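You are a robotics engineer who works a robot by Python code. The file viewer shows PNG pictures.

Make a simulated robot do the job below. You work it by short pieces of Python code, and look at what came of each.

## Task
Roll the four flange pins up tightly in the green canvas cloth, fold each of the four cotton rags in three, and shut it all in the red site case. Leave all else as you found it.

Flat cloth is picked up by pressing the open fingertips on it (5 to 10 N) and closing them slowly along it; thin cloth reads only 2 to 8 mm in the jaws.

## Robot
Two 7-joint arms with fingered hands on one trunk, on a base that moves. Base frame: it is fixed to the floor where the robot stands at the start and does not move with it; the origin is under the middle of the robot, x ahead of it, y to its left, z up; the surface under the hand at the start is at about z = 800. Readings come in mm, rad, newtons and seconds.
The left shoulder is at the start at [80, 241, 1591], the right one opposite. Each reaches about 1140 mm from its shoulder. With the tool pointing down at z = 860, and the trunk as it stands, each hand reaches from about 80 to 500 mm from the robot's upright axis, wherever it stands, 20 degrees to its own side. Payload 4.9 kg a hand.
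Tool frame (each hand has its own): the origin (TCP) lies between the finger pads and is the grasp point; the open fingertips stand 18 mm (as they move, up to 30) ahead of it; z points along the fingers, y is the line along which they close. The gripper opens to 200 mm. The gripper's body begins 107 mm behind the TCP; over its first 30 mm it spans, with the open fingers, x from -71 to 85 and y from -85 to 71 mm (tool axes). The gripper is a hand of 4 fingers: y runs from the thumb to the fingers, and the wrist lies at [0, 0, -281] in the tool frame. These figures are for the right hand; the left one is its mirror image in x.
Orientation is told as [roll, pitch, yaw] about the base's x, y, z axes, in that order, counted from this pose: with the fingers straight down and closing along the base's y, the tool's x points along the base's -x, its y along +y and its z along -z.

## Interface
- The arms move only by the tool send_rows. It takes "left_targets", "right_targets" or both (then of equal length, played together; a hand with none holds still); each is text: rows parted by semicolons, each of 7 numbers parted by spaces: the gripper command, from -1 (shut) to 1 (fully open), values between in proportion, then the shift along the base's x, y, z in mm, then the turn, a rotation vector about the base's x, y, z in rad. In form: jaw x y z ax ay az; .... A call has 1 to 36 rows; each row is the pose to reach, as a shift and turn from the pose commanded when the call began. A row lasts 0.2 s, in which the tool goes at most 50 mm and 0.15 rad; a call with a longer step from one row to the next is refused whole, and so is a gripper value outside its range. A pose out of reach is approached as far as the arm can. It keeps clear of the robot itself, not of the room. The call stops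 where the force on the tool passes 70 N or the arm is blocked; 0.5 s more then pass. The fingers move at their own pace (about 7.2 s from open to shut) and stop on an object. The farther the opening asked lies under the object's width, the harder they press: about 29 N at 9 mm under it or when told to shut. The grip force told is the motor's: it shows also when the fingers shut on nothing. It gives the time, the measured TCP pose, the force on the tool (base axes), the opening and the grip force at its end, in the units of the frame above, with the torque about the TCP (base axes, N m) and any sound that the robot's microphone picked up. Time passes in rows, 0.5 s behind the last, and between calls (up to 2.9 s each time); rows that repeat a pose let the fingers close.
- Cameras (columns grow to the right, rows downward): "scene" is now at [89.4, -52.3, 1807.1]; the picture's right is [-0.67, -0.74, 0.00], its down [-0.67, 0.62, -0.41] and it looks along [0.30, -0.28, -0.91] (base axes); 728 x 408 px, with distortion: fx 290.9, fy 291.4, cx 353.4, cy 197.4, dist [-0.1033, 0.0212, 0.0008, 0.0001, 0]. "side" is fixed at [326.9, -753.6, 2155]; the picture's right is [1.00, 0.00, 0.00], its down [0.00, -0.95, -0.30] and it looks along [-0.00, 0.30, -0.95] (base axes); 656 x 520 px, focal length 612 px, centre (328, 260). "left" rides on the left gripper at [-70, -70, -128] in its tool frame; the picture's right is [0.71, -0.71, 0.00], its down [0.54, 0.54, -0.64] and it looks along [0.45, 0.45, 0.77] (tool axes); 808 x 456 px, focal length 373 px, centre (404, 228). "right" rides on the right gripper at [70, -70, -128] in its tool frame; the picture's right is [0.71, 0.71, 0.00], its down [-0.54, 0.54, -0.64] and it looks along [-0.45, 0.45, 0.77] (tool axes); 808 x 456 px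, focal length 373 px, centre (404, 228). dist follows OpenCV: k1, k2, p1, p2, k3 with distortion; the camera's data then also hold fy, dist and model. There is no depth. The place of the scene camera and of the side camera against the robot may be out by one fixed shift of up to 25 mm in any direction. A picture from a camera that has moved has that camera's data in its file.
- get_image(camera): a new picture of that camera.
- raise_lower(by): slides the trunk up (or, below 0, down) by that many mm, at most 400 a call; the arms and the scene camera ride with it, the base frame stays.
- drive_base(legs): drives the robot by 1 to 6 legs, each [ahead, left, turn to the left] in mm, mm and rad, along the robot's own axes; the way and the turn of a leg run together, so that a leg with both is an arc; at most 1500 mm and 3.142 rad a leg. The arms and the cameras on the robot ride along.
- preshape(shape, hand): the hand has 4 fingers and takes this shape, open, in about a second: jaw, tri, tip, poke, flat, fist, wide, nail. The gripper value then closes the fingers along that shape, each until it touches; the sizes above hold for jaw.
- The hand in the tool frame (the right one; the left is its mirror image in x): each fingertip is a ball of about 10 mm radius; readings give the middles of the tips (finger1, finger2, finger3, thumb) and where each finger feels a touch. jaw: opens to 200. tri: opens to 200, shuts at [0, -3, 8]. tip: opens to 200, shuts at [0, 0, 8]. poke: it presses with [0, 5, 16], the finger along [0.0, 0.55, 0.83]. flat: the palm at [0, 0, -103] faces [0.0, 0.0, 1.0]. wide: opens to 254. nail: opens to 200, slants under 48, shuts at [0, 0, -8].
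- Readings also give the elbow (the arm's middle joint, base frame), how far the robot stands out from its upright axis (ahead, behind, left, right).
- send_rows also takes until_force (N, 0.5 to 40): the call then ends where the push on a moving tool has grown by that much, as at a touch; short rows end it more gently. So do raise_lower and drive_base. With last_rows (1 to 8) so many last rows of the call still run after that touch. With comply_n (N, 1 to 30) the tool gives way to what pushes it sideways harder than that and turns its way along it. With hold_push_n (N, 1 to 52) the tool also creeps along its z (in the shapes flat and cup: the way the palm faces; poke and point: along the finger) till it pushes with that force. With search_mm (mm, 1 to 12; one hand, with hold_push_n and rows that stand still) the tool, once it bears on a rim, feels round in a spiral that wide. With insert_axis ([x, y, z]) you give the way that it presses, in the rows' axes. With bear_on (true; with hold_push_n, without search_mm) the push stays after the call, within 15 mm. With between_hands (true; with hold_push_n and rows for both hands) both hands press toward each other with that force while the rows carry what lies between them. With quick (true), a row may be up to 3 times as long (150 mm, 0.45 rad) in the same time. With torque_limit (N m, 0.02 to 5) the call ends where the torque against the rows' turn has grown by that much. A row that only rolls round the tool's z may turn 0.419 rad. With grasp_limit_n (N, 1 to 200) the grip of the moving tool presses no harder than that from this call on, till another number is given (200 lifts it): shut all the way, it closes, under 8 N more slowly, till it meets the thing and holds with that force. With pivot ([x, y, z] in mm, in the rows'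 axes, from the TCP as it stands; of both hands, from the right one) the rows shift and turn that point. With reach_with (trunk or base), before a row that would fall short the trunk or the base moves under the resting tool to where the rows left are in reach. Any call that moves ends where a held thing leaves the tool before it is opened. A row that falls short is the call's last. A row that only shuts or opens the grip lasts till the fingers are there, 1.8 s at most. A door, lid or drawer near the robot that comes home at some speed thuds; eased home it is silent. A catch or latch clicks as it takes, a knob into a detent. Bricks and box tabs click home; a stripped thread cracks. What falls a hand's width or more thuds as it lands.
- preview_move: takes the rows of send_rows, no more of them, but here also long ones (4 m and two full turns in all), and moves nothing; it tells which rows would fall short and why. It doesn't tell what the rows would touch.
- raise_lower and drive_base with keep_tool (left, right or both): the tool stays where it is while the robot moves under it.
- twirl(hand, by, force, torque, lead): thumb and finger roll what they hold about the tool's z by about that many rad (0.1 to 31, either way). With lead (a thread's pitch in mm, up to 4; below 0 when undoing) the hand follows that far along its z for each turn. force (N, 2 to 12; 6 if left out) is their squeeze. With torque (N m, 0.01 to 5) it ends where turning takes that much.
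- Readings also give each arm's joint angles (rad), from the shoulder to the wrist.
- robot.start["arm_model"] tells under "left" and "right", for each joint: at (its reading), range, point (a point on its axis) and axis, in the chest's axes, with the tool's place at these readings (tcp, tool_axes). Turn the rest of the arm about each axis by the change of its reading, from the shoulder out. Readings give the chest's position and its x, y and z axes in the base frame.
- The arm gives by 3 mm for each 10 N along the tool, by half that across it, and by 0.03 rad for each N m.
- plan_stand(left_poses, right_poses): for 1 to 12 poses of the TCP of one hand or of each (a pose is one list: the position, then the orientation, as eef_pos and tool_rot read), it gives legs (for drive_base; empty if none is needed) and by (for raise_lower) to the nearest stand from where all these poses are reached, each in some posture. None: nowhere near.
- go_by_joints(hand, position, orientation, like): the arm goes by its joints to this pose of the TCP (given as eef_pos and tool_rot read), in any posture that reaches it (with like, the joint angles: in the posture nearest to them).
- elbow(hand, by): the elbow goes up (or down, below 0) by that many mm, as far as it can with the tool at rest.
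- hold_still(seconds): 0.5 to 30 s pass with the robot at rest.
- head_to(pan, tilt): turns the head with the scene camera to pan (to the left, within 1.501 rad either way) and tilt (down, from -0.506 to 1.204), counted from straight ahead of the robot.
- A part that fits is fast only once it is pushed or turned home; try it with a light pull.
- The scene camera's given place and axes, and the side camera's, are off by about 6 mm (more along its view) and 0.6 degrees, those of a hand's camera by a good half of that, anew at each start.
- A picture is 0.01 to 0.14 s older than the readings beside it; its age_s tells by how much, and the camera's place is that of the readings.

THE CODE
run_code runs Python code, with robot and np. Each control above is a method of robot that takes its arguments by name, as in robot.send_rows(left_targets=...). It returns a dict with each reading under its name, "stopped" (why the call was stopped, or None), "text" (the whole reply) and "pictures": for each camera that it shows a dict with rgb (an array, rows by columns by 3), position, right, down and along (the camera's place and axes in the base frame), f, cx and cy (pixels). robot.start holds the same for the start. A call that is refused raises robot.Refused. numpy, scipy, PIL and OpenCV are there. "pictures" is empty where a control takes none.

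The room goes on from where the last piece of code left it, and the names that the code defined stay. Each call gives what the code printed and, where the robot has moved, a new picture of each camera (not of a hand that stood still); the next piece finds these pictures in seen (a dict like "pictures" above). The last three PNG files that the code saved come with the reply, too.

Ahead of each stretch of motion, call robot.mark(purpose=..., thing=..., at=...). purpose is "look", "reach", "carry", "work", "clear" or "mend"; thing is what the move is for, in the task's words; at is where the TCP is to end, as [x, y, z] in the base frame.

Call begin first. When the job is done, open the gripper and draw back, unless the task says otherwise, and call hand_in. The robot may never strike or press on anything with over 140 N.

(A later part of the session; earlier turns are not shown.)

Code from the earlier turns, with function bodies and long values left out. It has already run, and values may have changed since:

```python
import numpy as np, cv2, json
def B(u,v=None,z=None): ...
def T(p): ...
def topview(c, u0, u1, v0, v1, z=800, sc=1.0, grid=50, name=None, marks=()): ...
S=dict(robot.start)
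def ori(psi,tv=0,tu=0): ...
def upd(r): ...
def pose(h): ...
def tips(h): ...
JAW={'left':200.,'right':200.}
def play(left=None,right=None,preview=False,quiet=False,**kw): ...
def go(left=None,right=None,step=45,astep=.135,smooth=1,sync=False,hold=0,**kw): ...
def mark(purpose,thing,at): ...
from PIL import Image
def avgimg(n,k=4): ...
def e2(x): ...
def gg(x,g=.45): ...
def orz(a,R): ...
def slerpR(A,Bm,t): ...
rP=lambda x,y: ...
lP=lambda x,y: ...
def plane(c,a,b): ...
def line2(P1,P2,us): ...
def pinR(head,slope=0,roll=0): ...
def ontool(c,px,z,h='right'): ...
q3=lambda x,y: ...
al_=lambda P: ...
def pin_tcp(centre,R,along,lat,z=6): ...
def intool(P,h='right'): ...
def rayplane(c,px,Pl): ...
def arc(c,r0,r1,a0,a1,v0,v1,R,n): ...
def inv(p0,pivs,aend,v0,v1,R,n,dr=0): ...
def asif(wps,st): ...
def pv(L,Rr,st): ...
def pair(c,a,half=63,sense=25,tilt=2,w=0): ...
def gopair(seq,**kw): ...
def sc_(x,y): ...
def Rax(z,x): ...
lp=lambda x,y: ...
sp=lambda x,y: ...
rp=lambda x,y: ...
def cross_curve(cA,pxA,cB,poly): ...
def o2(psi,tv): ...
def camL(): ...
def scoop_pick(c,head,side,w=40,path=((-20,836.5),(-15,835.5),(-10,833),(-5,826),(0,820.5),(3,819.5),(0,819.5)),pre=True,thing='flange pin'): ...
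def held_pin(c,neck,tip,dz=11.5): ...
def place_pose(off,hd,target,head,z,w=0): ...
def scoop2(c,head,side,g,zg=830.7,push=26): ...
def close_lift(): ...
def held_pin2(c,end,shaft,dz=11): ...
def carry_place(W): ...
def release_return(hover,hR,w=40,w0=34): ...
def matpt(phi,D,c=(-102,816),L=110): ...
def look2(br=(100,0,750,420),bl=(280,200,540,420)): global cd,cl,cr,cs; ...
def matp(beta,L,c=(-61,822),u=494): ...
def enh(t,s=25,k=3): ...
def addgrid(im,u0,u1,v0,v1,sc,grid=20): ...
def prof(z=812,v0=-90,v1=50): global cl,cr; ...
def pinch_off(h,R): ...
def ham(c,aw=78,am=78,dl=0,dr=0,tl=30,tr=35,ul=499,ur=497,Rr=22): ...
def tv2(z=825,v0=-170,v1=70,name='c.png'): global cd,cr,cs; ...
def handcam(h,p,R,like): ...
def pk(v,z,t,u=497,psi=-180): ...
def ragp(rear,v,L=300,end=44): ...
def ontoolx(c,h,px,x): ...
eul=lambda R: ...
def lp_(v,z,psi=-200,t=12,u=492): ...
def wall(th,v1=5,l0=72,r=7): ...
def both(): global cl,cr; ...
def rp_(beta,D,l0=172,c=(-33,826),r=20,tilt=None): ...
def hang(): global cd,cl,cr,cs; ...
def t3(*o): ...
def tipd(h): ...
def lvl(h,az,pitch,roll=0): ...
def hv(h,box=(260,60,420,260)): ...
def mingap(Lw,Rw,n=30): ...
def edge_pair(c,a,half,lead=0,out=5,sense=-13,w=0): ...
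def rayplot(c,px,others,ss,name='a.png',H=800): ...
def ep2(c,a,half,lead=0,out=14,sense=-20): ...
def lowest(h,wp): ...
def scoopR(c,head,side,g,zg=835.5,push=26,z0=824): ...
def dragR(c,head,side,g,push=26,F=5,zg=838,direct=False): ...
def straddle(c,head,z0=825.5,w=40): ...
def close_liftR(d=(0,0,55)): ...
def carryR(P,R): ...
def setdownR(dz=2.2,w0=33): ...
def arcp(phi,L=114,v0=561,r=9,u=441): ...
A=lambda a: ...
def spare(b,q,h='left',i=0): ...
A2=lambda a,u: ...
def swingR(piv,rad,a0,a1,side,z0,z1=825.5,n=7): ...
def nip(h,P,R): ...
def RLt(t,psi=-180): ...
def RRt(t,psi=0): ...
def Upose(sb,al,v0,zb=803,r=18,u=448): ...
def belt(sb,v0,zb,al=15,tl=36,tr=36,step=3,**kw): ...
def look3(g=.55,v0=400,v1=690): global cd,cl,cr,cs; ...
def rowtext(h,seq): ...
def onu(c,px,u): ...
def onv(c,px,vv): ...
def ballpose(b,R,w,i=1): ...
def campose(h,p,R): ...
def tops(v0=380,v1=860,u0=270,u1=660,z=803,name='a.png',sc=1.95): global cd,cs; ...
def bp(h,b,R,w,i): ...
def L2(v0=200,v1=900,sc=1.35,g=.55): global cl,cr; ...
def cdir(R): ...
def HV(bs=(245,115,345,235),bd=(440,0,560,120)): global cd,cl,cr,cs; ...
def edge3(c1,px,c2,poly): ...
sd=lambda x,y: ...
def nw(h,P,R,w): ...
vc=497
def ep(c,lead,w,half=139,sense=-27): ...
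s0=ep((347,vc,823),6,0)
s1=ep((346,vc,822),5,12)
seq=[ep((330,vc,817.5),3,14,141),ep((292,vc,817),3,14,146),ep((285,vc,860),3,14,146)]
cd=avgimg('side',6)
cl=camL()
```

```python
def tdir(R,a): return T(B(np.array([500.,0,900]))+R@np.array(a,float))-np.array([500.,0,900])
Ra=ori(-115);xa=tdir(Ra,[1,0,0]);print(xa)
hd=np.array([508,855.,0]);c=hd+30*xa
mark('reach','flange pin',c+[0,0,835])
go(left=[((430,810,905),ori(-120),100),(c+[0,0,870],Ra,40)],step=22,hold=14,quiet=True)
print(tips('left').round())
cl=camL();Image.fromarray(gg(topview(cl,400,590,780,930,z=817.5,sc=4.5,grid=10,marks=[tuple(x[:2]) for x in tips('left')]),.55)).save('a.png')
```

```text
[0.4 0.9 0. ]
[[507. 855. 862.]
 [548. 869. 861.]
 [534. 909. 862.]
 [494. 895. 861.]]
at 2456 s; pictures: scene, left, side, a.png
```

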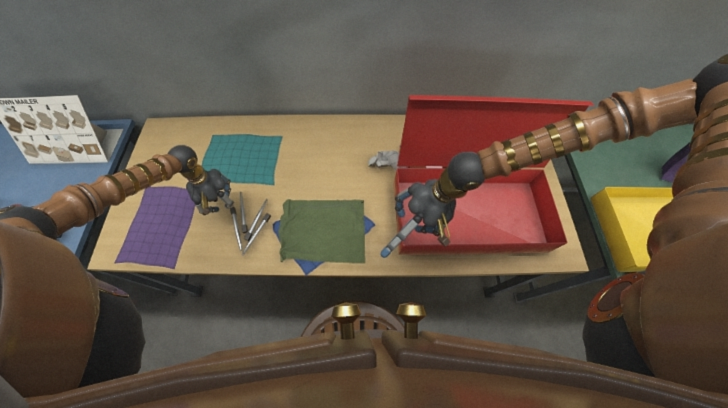

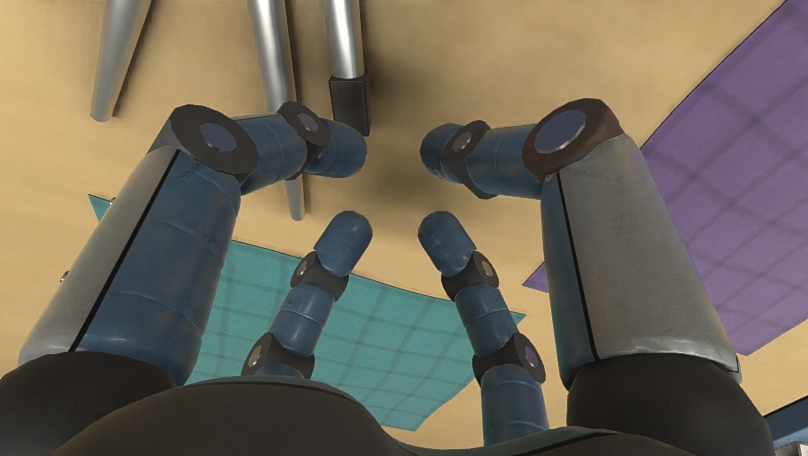

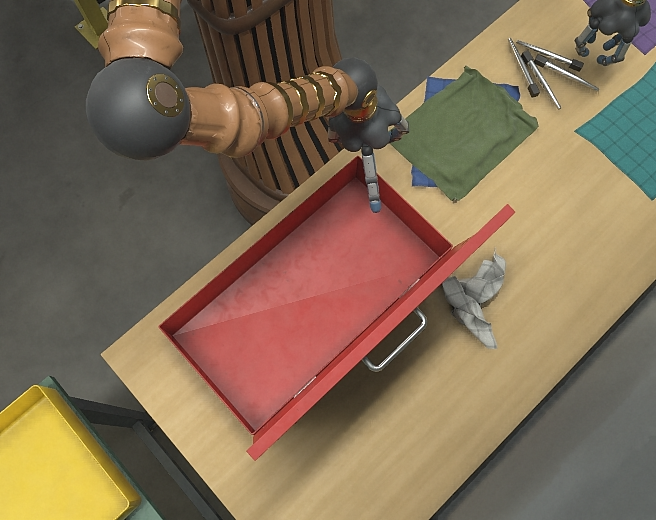

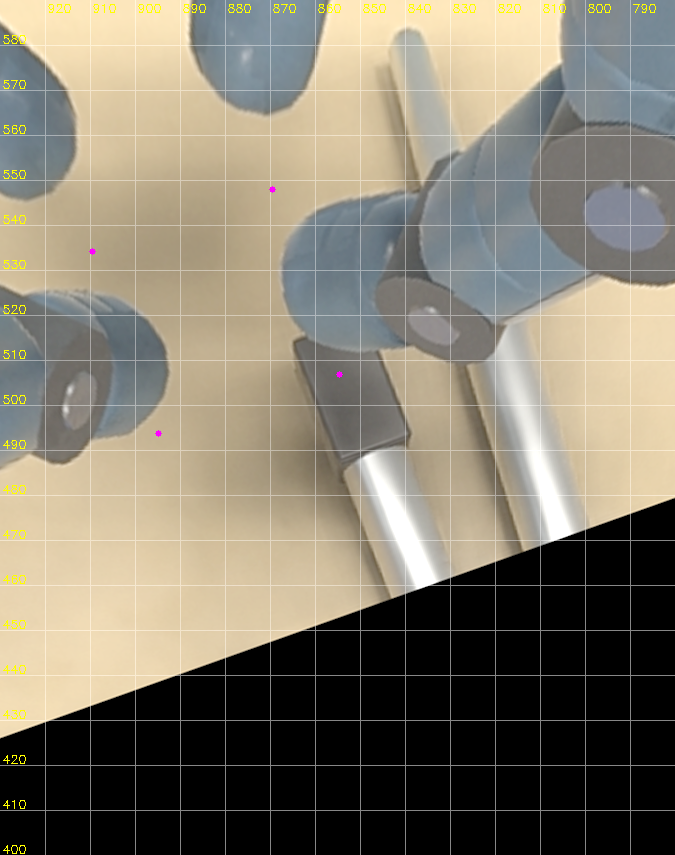

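```python
c=np.array([505,849.,0])+30*xa
mark('work','flange pin',c+[-20,52,835])
go(left=[(c+[0,0,842],Ra,40),(c+[0,0,834.8],Ra,40)],step=12,hold=1,quiet=True);print(T(S['left_force']),tips('left')[0])
d=np.array([-20,52,0.]);p=T(pose('left')[0])
go(left=[(p+d,Ra,40)],step=9,quiet=True);print(T(S['left_force']))
Ra2=ori(-135+42)
mark('reach','flange pin',(440,862,850))
go(left=[(p+d+[-5,0,18],Ra,40),((440,862,852),Ra2,40)],step=25,quiet=True)
def PV(u0,u1,v0,v1,z=809,sc=4):
    global cl,cd
    cl=camL();cd=avgimg('side',4);m=[tuple(x[:2]) for x in tips('left')]
    Image.fromarray(np.hstack([gg(topview(c_,u0,u1,v0,v1,z=z,sc=sc,grid=10,marks=m),.55) for c_ in (cl,cd)])).save('a.png')
PV(340,560,740,960)
```

```text
[-1.8 -0.6  4.9] [504.6 849.5 829.3]
[-1.7  1.7 -0.7]
at 2462 s; pictures: scene, left, side, a.png
```

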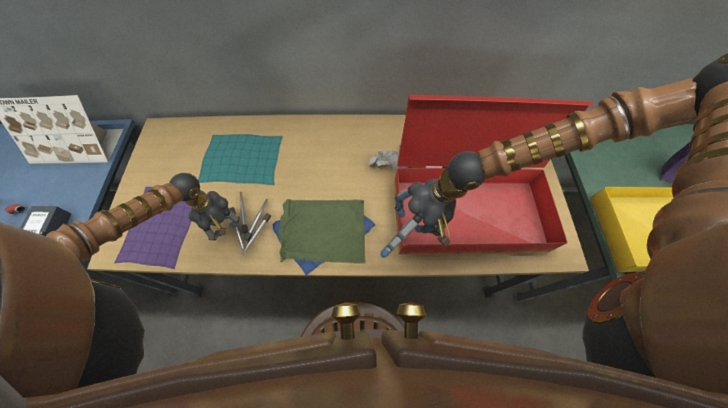

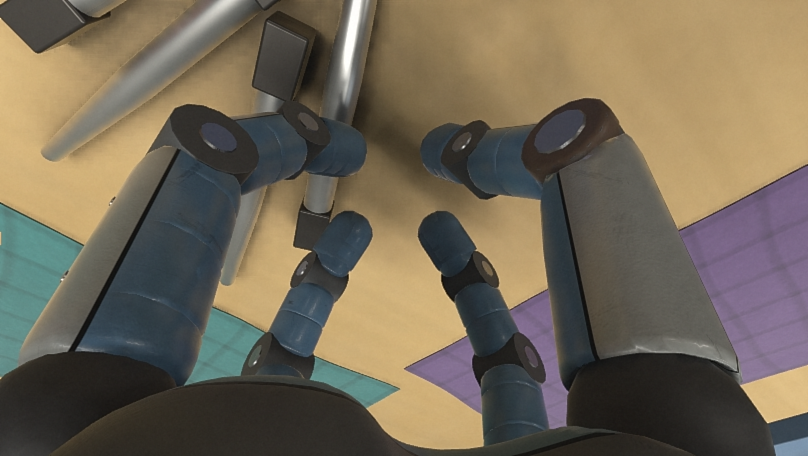

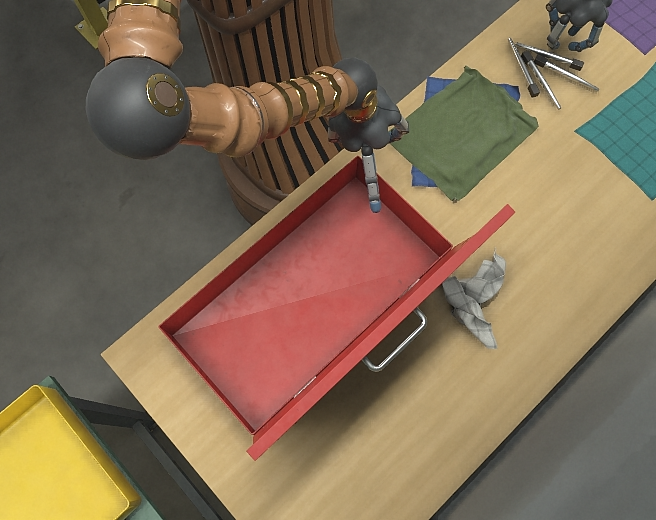

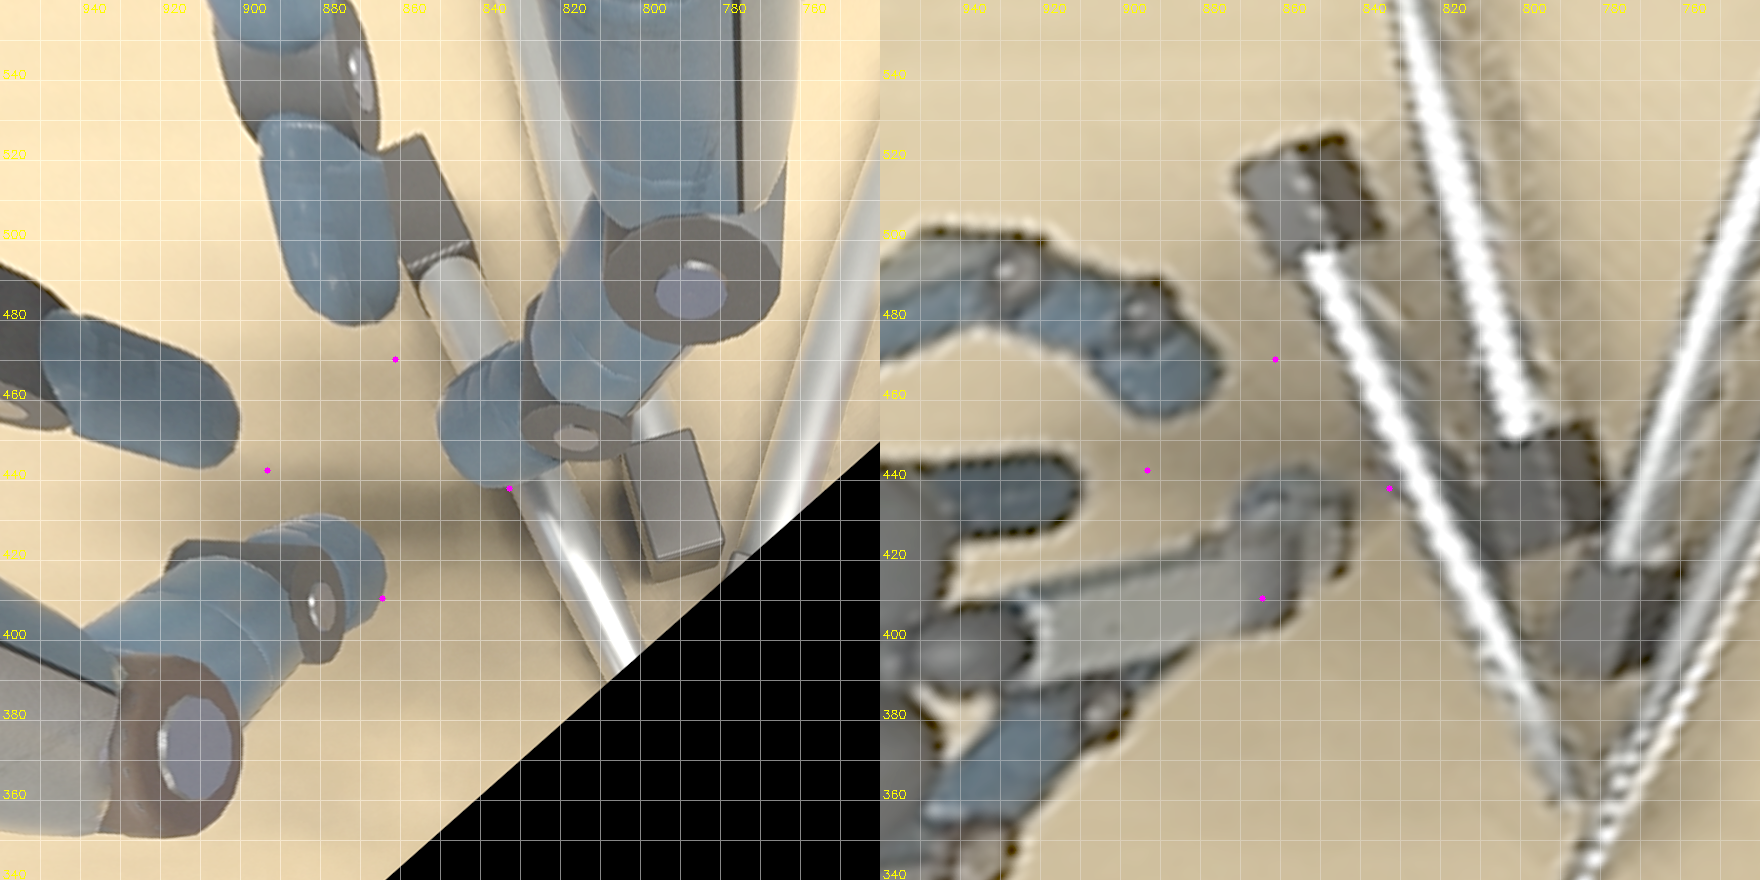

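```python
c=np.array([514,836.,0])+30*xa
mark('mend','flange pin',c+[-20,52,825])
go(left=[(c+[-3,0,850],Ra,40),(c+[0,0,836],Ra,40)],step=25,quiet=True)
r=go(left=[(c+[0,0,825],Ra,40)],step=4,until_force=7,smooth=0,quiet=True);print(T(S['left_force']),tips('left').round(1))
PV(420,600,770,950,z=812,sc=4.5)
```

```text
[-0.6  0.5 -0.2] [[513.7 835.8 816.7]
 [554.1 850.6 816.6]
 [539.9 890.6 817.3]
 [499.6 875.6 816.9]]
at 2465 s; pictures: scene, left, side, a.png
```

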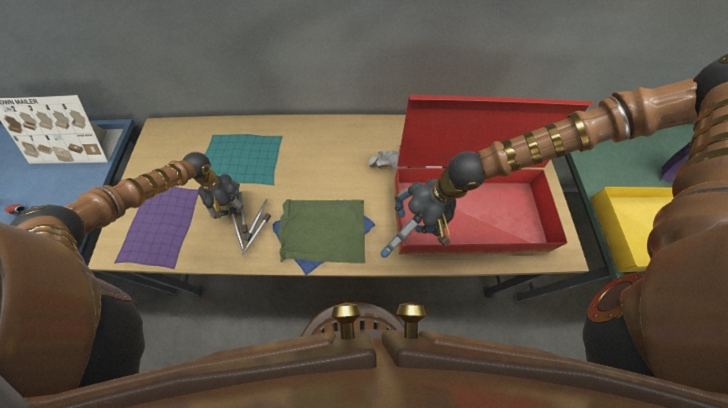

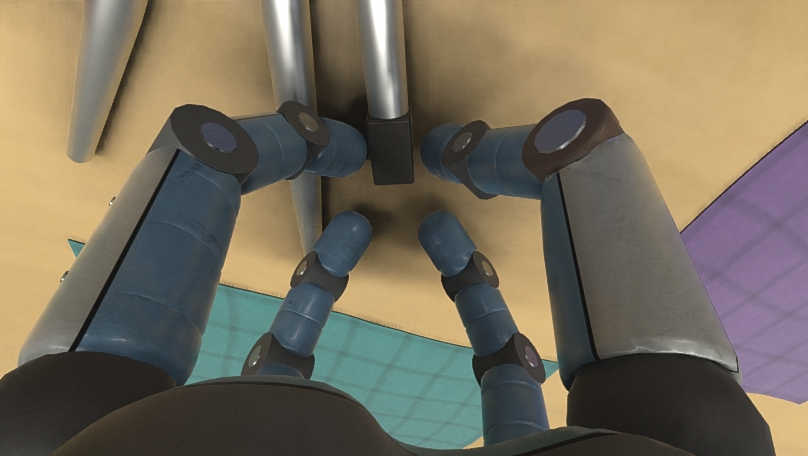

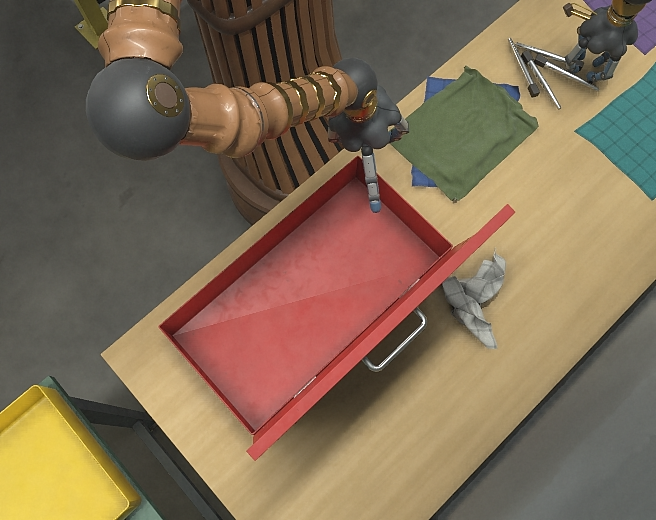

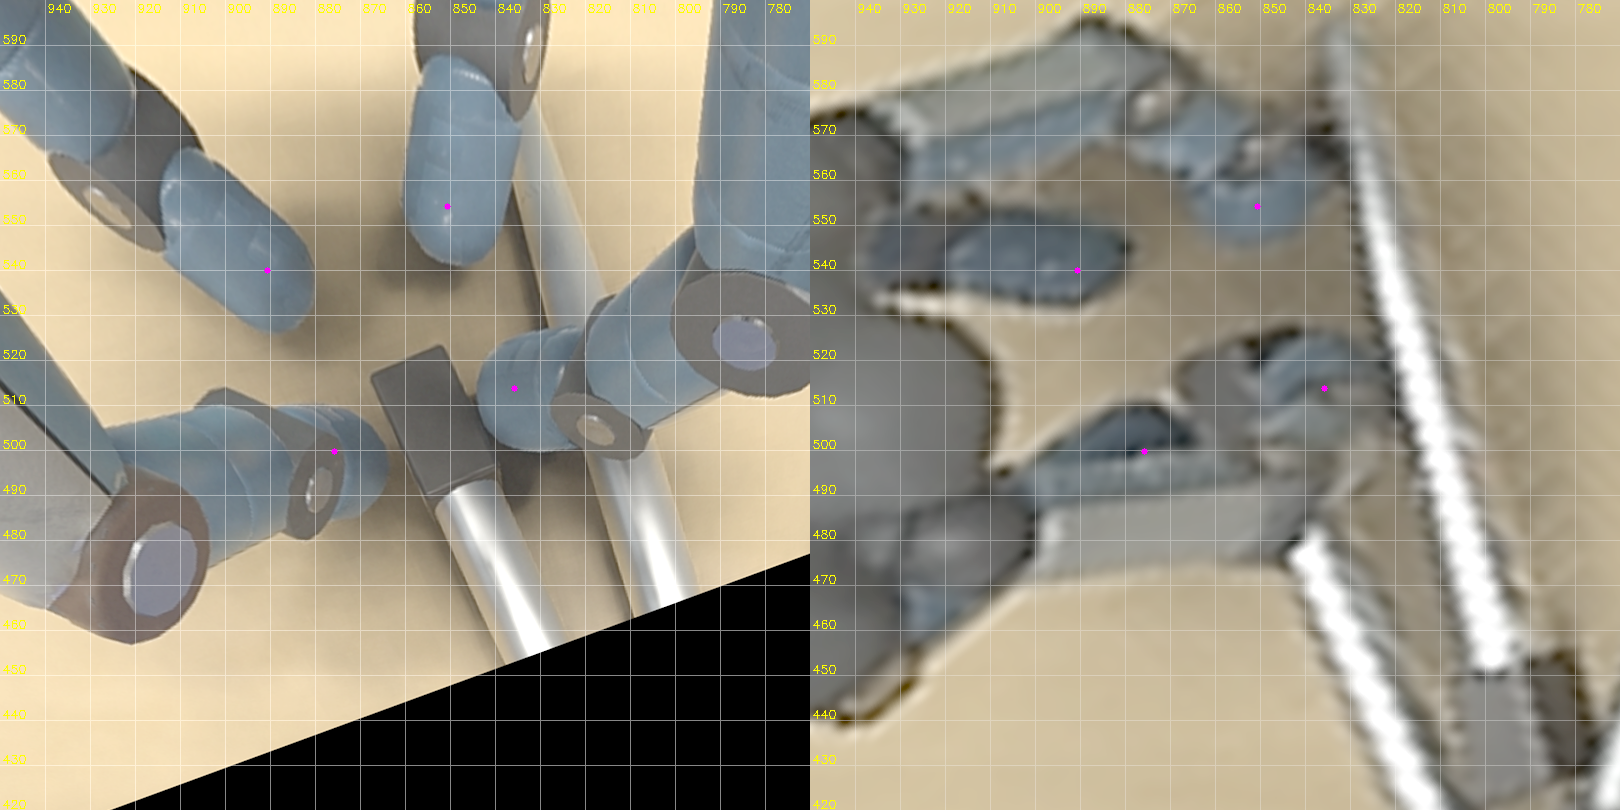

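```python
p=T(pose('left')[0]);d=np.array([-31,52,-3.])
mark('work','flange pin',p+d)
go(left=[(p+[-4,7,-3],Ra,40),(p+d,orz(10,Ra),40)],step=10,quiet=True);print(T(S['left_force']))
mark('reach','flange pin',(440,865,850))
go(left=[(p+d+[-4,-2,22],orz(12,Ra),40),((440,865,846),Ra2,40)],step=22,quiet=True)
PV(340,560,740,960)
```

```text
[-0.1  0.1 -1.5]
at 2468 s; pictures: scene, left, side, a.png
```

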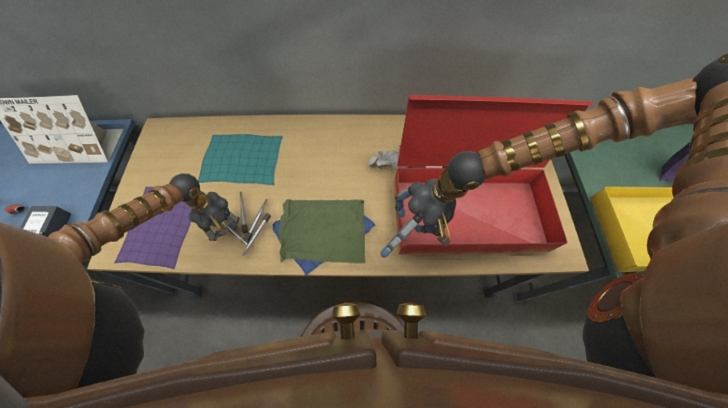

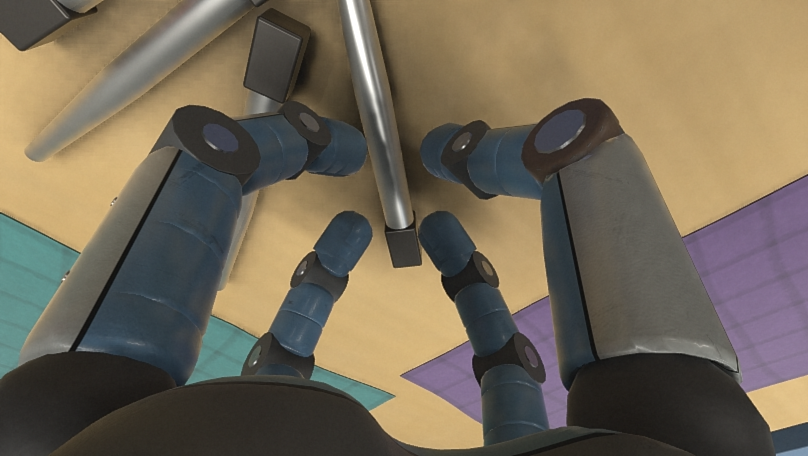

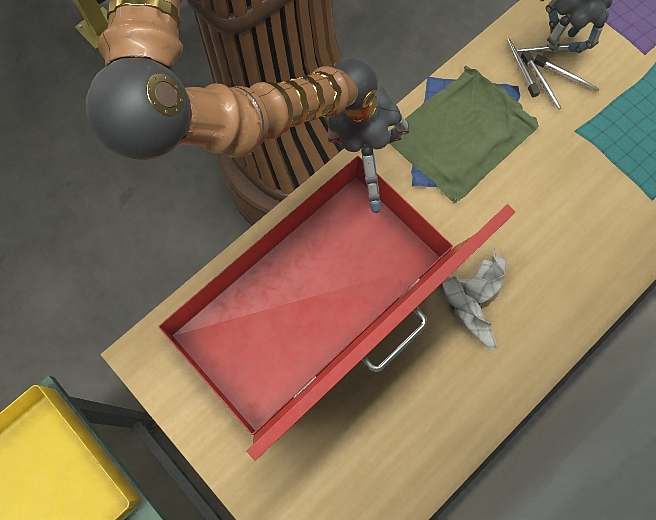

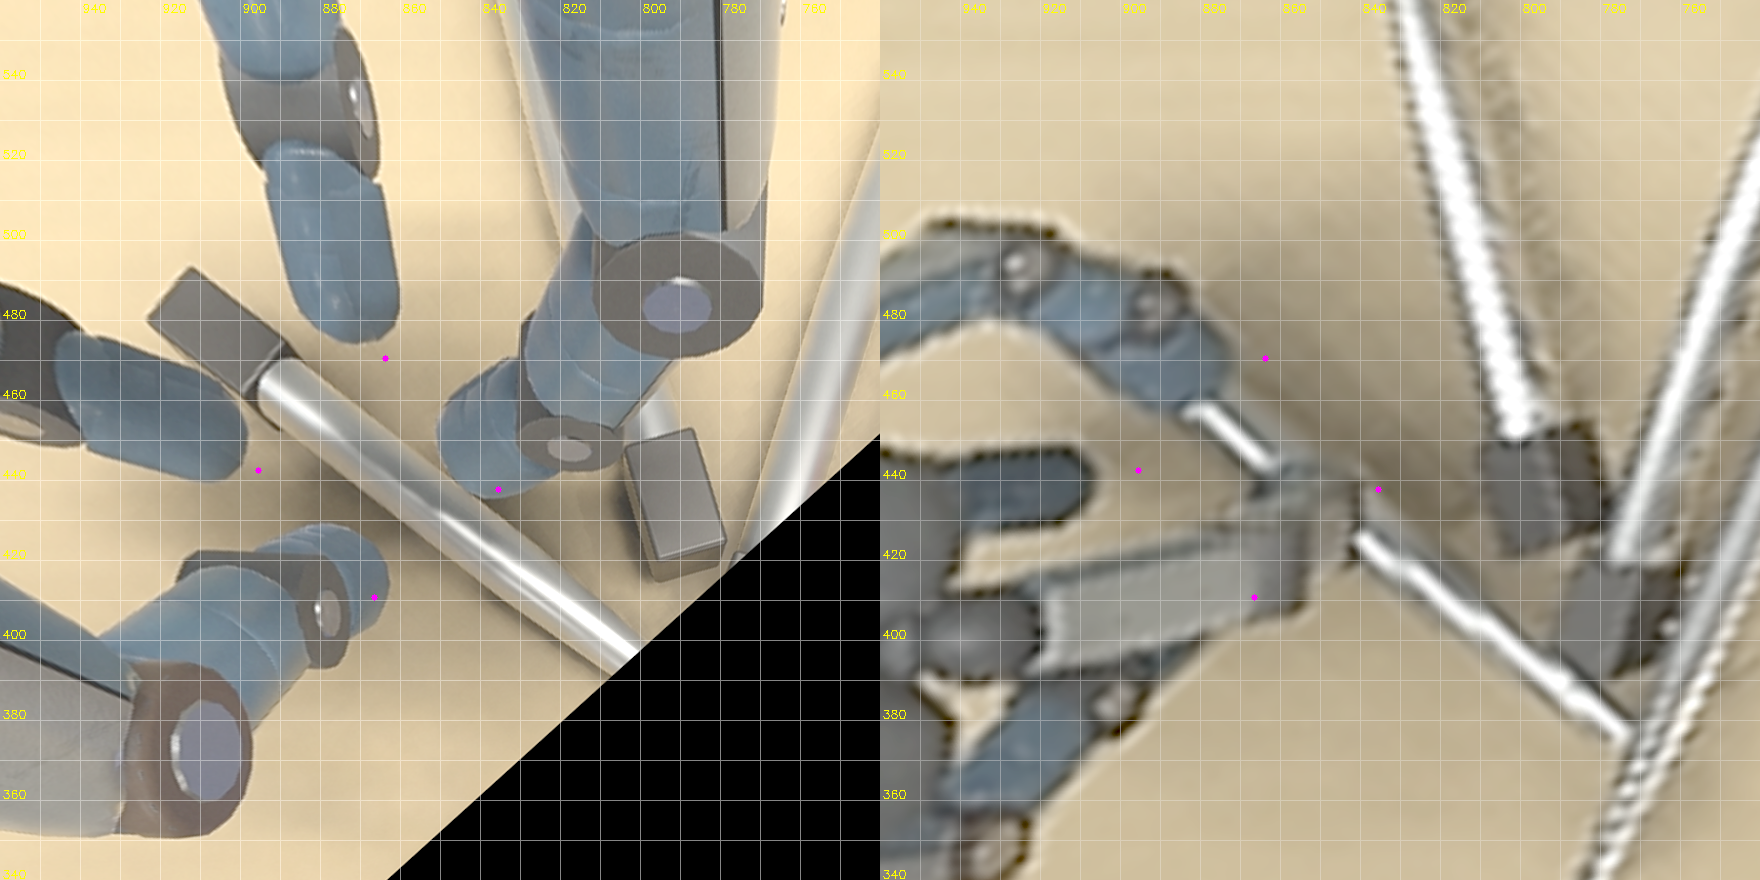

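```python
def pickL(c,head,w=40,z0=820.5):
    R=ori(-135+head);p=T(pose('left')[0]);P=np.r_[c,z0];mark('reach','flange pin',P)
    go(left=[(np.r_[c,max(min(p[2]-2,845),836)],R,w),(P,R,w)],step=8,astep=.08,smooth=0,quiet=True);print(T(pose('left')[0]),T(S['left_force']))
    p,R=pose('left');p=T(p);mark('work','flange pin',p)
    play(left=[(p,R,0)]*6,grasp_limit_n=20,hold_push_n=5,quiet=True)
    p=T(pose('left')[0]);print('closed',p,tips('left').round(1).tolist());mark('carry','flange pin',p+[0,0,45])
    r=go(left=[(p+[0,0,12],R,0),(p+[0,0,45],R,0)],step=14,hold=2)
    c=camL();Image.fromarray(gg(c['rgb'],.7)).save('a.png')
pickL((438,859.5),52)
```

```text
[437.2 859.4 820.5] [-0.8  0.9 -1.4]
closed [437.5 859.7 819. ] [[441.9, 840.9, 814.7], [456.0, 857.7, 814.0], [432.6, 874.1, 814.6], [420.7, 857.1, 812.6]]
  > left_mean force: [-0.63, 0.96, -3.49]
  > left_touch: [[-15.3, -2.2, 7.6], [0.7, 13.8, 8.1], [9.2, 2.6, 6.9], [-3.7, -12.0, 8.3]]
  > right_mean force: [-0.04, 0.47, 0.23]
  > left joints allow a turn about the tool's z of: [3.84, -3.316]
left T [437.1 859.4 862.1] psi,tv,tu [-83.    0.2  -0.2] F [-1.2  0.2 -3.6] w 24.4 g 19.7 q [1.46, 1.06, -2.17, 1.61, 0.96, -1.08, 0.58]
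t 2475.2 stand [ -47.3  372.     0.3 1601.1]
at 2475 s; pictures: scene, left, side, a.png
```

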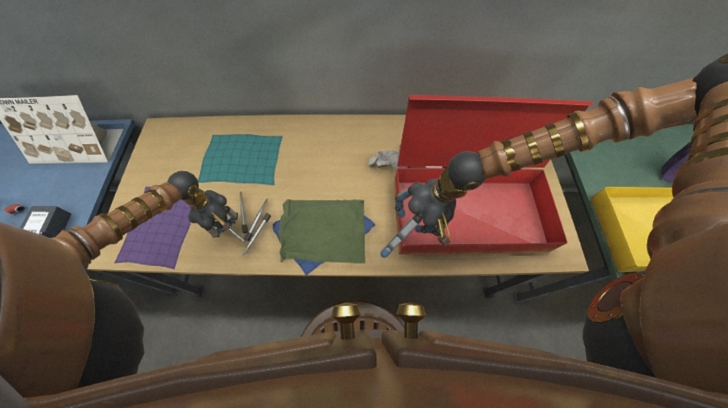

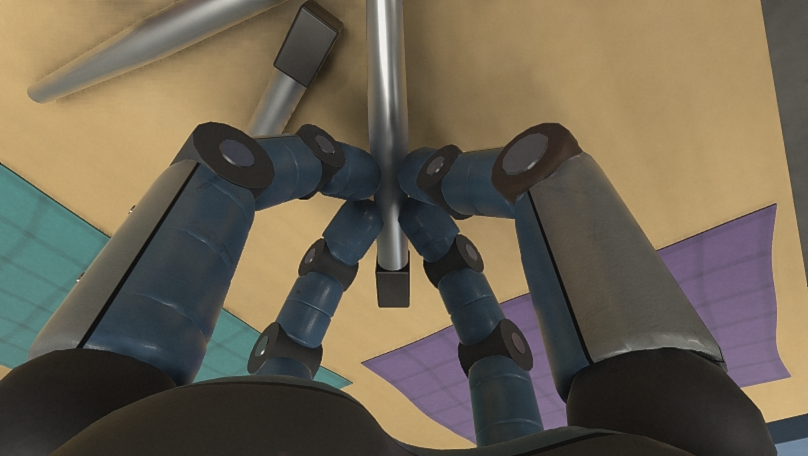

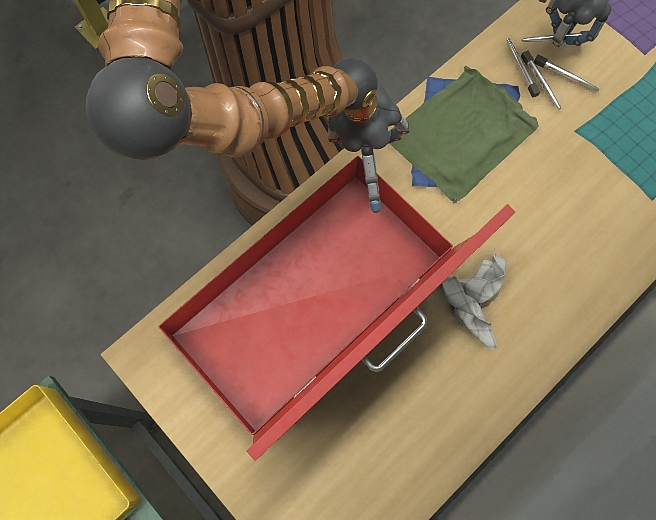

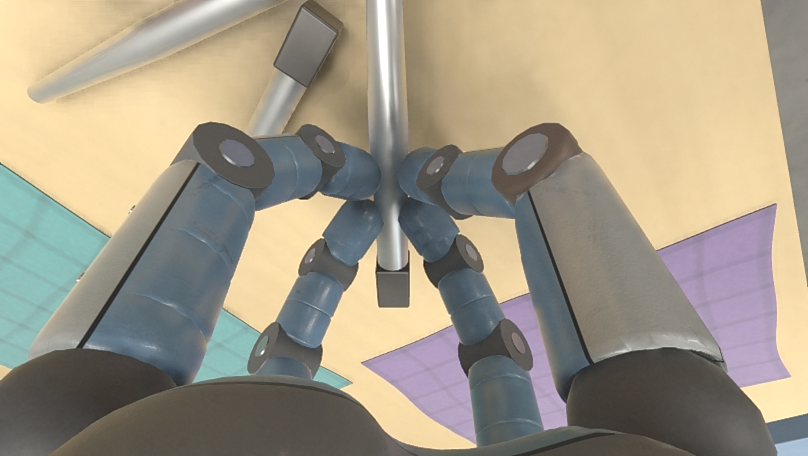

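```python
def placeL(P,nxt,Rn,R=None,w0=33):
    R=ori(-135) if R is None else R
    p,R0_=pose('left');p=T(p);P=np.array(P,float);mark('carry','flange pin',P)
    W=[((p[0]*.7+P[0]*.3,p[1]-90,885),slerpR(R0_,R,.4),0),((P[0],P[1]+70,880),R,0),((P[0],P[1]+4,max(P[2]+14,850)),R,0)]
    print('gap',min(mingap(W,[(T(pose('right')[0]),pose('right')[1],44)]*3)))
    go(left=W,step=40,smooth=2,quiet=True)
    go(left=[(P,R,0)],step=8,smooth=1,quiet=True);print('down',T(S['left_force']))
    mark('clear','flange pin',P+[0,0,50])
    p=T(pose('left')[0]);play(left=[(p,R,w0)]*3,quiet=True)
    mark('reach','flange pin',nxt)
    go(left=[(p+[0,0,35],R,w0),(p+[0,60,62],R,40),((nxt[0],nxt[1]-60,880),slerpR(R,Rn,.8),40),(nxt,Rn,40)],step=40,smooth=1,quiet=True)
placeL((463,425,826.5),(491,815,850),ori(-135+14.5))
PV(380,600,700,900)
Image.fromarray(gg(topview(cd,300,600,320,700,z=812,sc=3,grid=10),.55)).save('b.png')
```

```text
gap (167, 294)
down [-1.2  0.6 -2.8]
at 2486 s; pictures: scene, left, side, a.png, b.png
```

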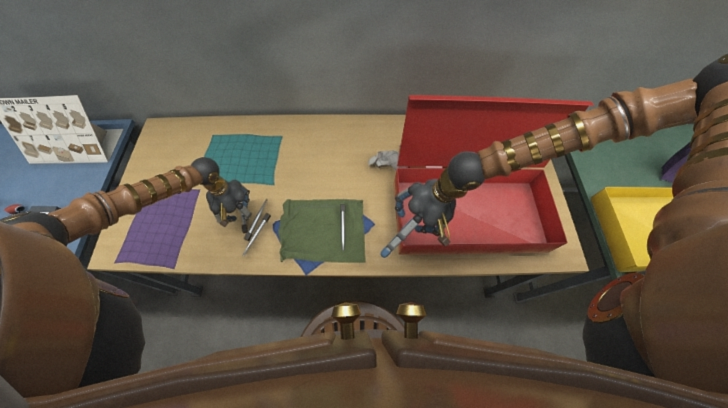

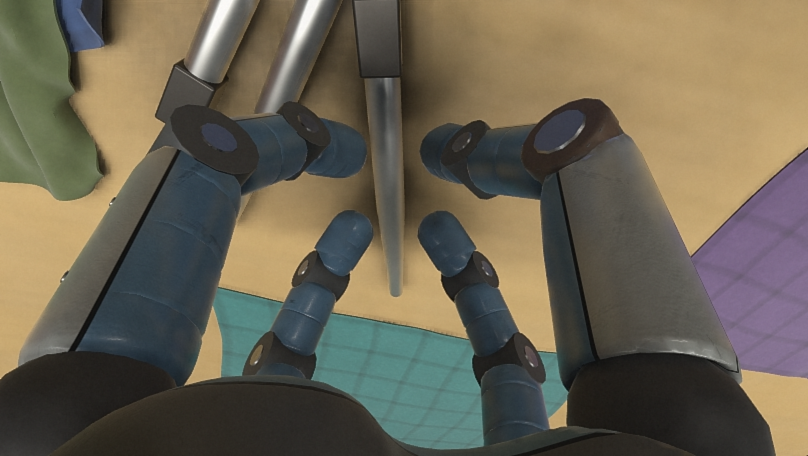

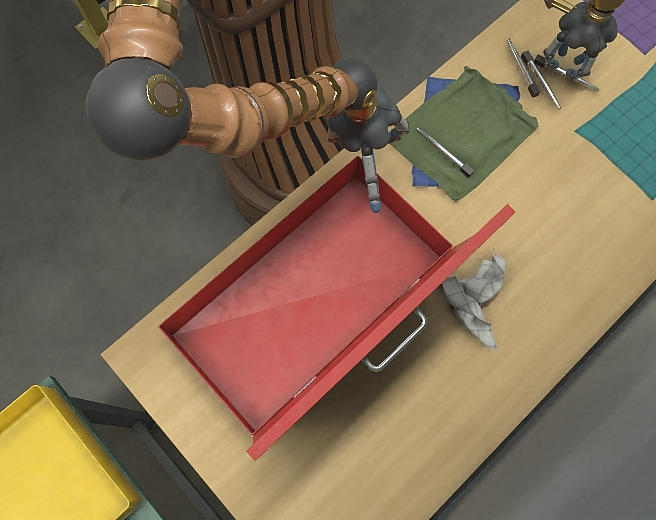

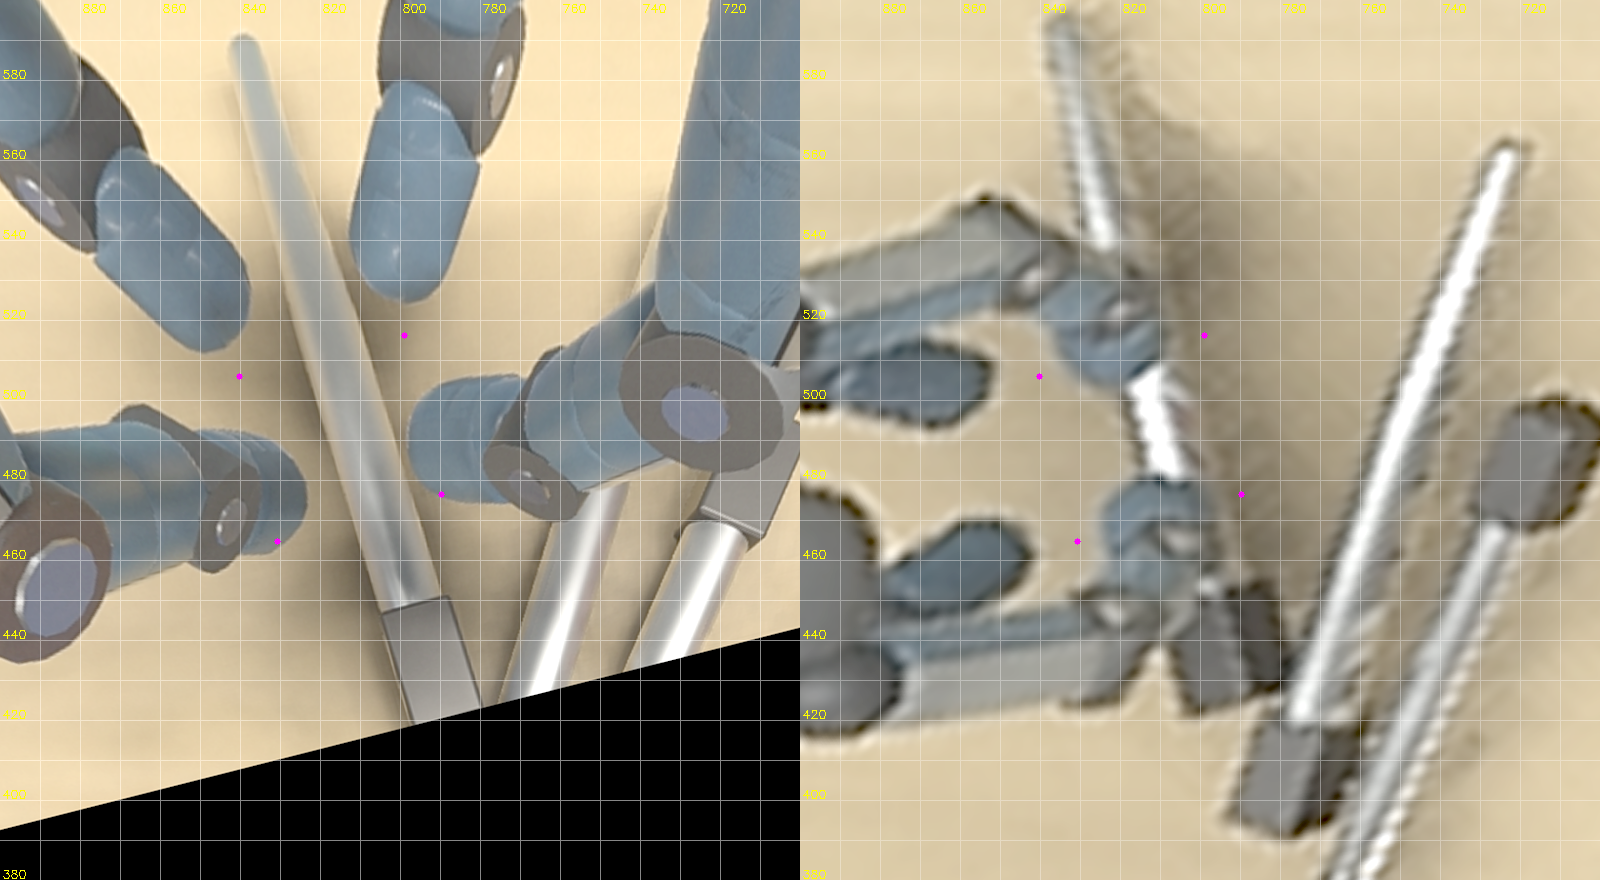

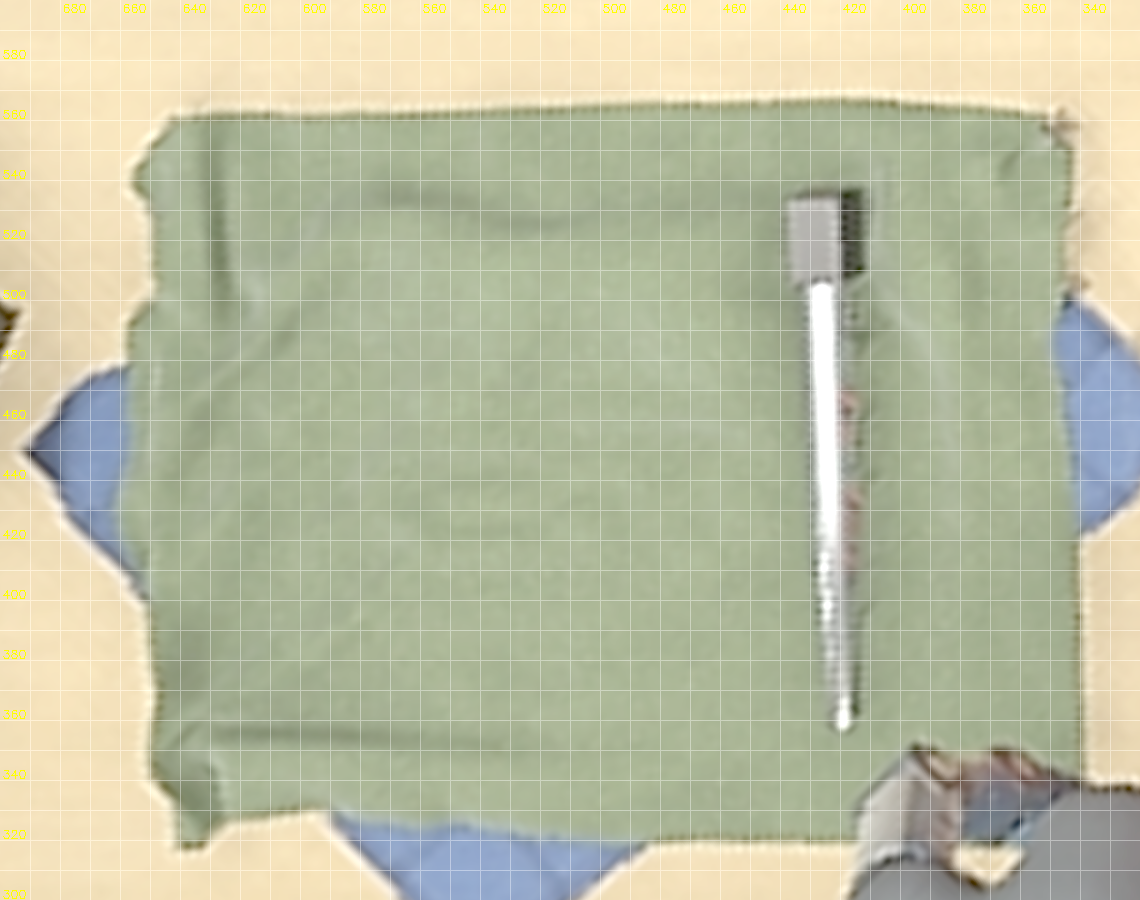

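```python
pickL((487,809),16.5)
```

```text
[487.3 809.6 820.5] [-0.9  0.1 -1.2]
closed [487.2 809.2 820.4] [[483.0, 794.5, 815.1], [498.3, 798.8, 815.0], [491.4, 824.6, 815.4], [470.6, 818.6, 812.9]]
  > left_mean force: [0.14, 1.98, -3.46]
  > left_touch: [[-12.5, -0.9, 13.5], [1.2, 11.5, 11.7], [11.8, 1.6, 13.1], [-3.0, -12.1, 9.2]]
  > right_mean force: [-0.12, 0.83, -0.71]
  > left joints allow a turn about the tool's z of: [3.316, -3.665]
left T [487.3 809.4 862.7] psi,tv,tu [-118.1   -0.1    0.2] F [-1.4  1.4 -3.5] w 24.1 g 20.0 q [1.26, 1.1, -2.18, 1.56, 1.01, -1.03, 0.12]
t 2492.3 stand [ -47.3  372.     0.3 1600.9]
at 2492 s; pictures: scene, left, side, a.png
```

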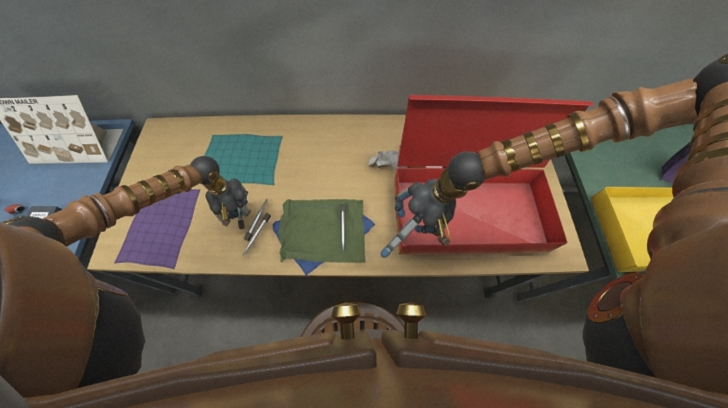

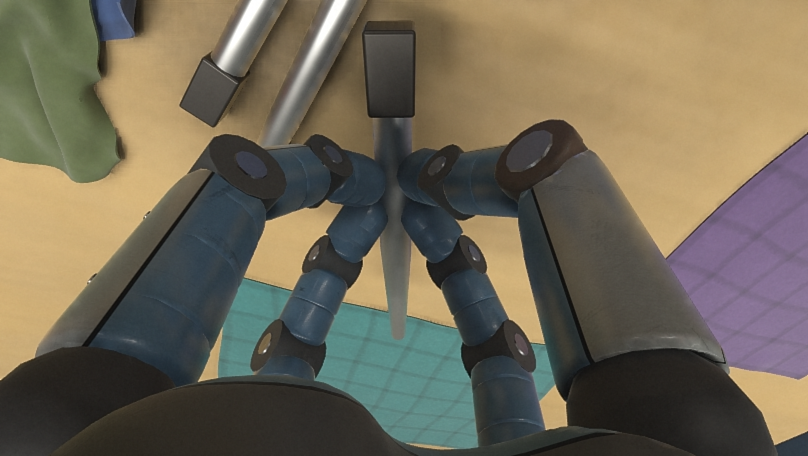

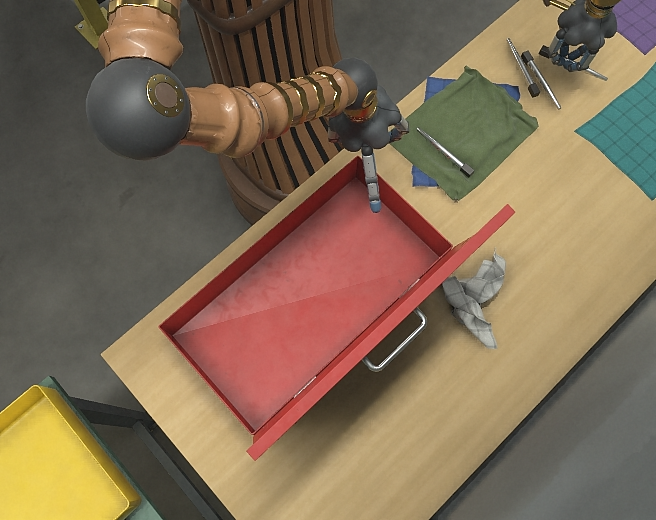

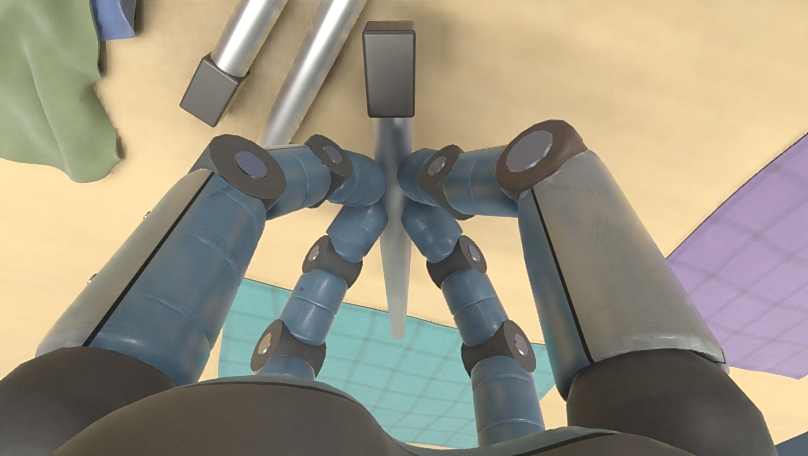

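```python
Rp=ori(-135-18);print(tdir(Rp,[1,0,0]),tdir(Rp,[0,1,0]))
placeL((427,444.5,838),(533,742,852),Rp)
PV(400,600,670,870)
Image.fromarray(gg(topview(cd,300,600,320,700,z=812,sc=3,grid=10),.55)).save('b.png')
```

```text
[0.9 0.5 0. ] [ 0.5 -0.9  0. ]
gap (177, 299)
down [-1.5  1.9 -3.7]
at 2502 s; pictures: scene, left, side, a.png, b.png
```

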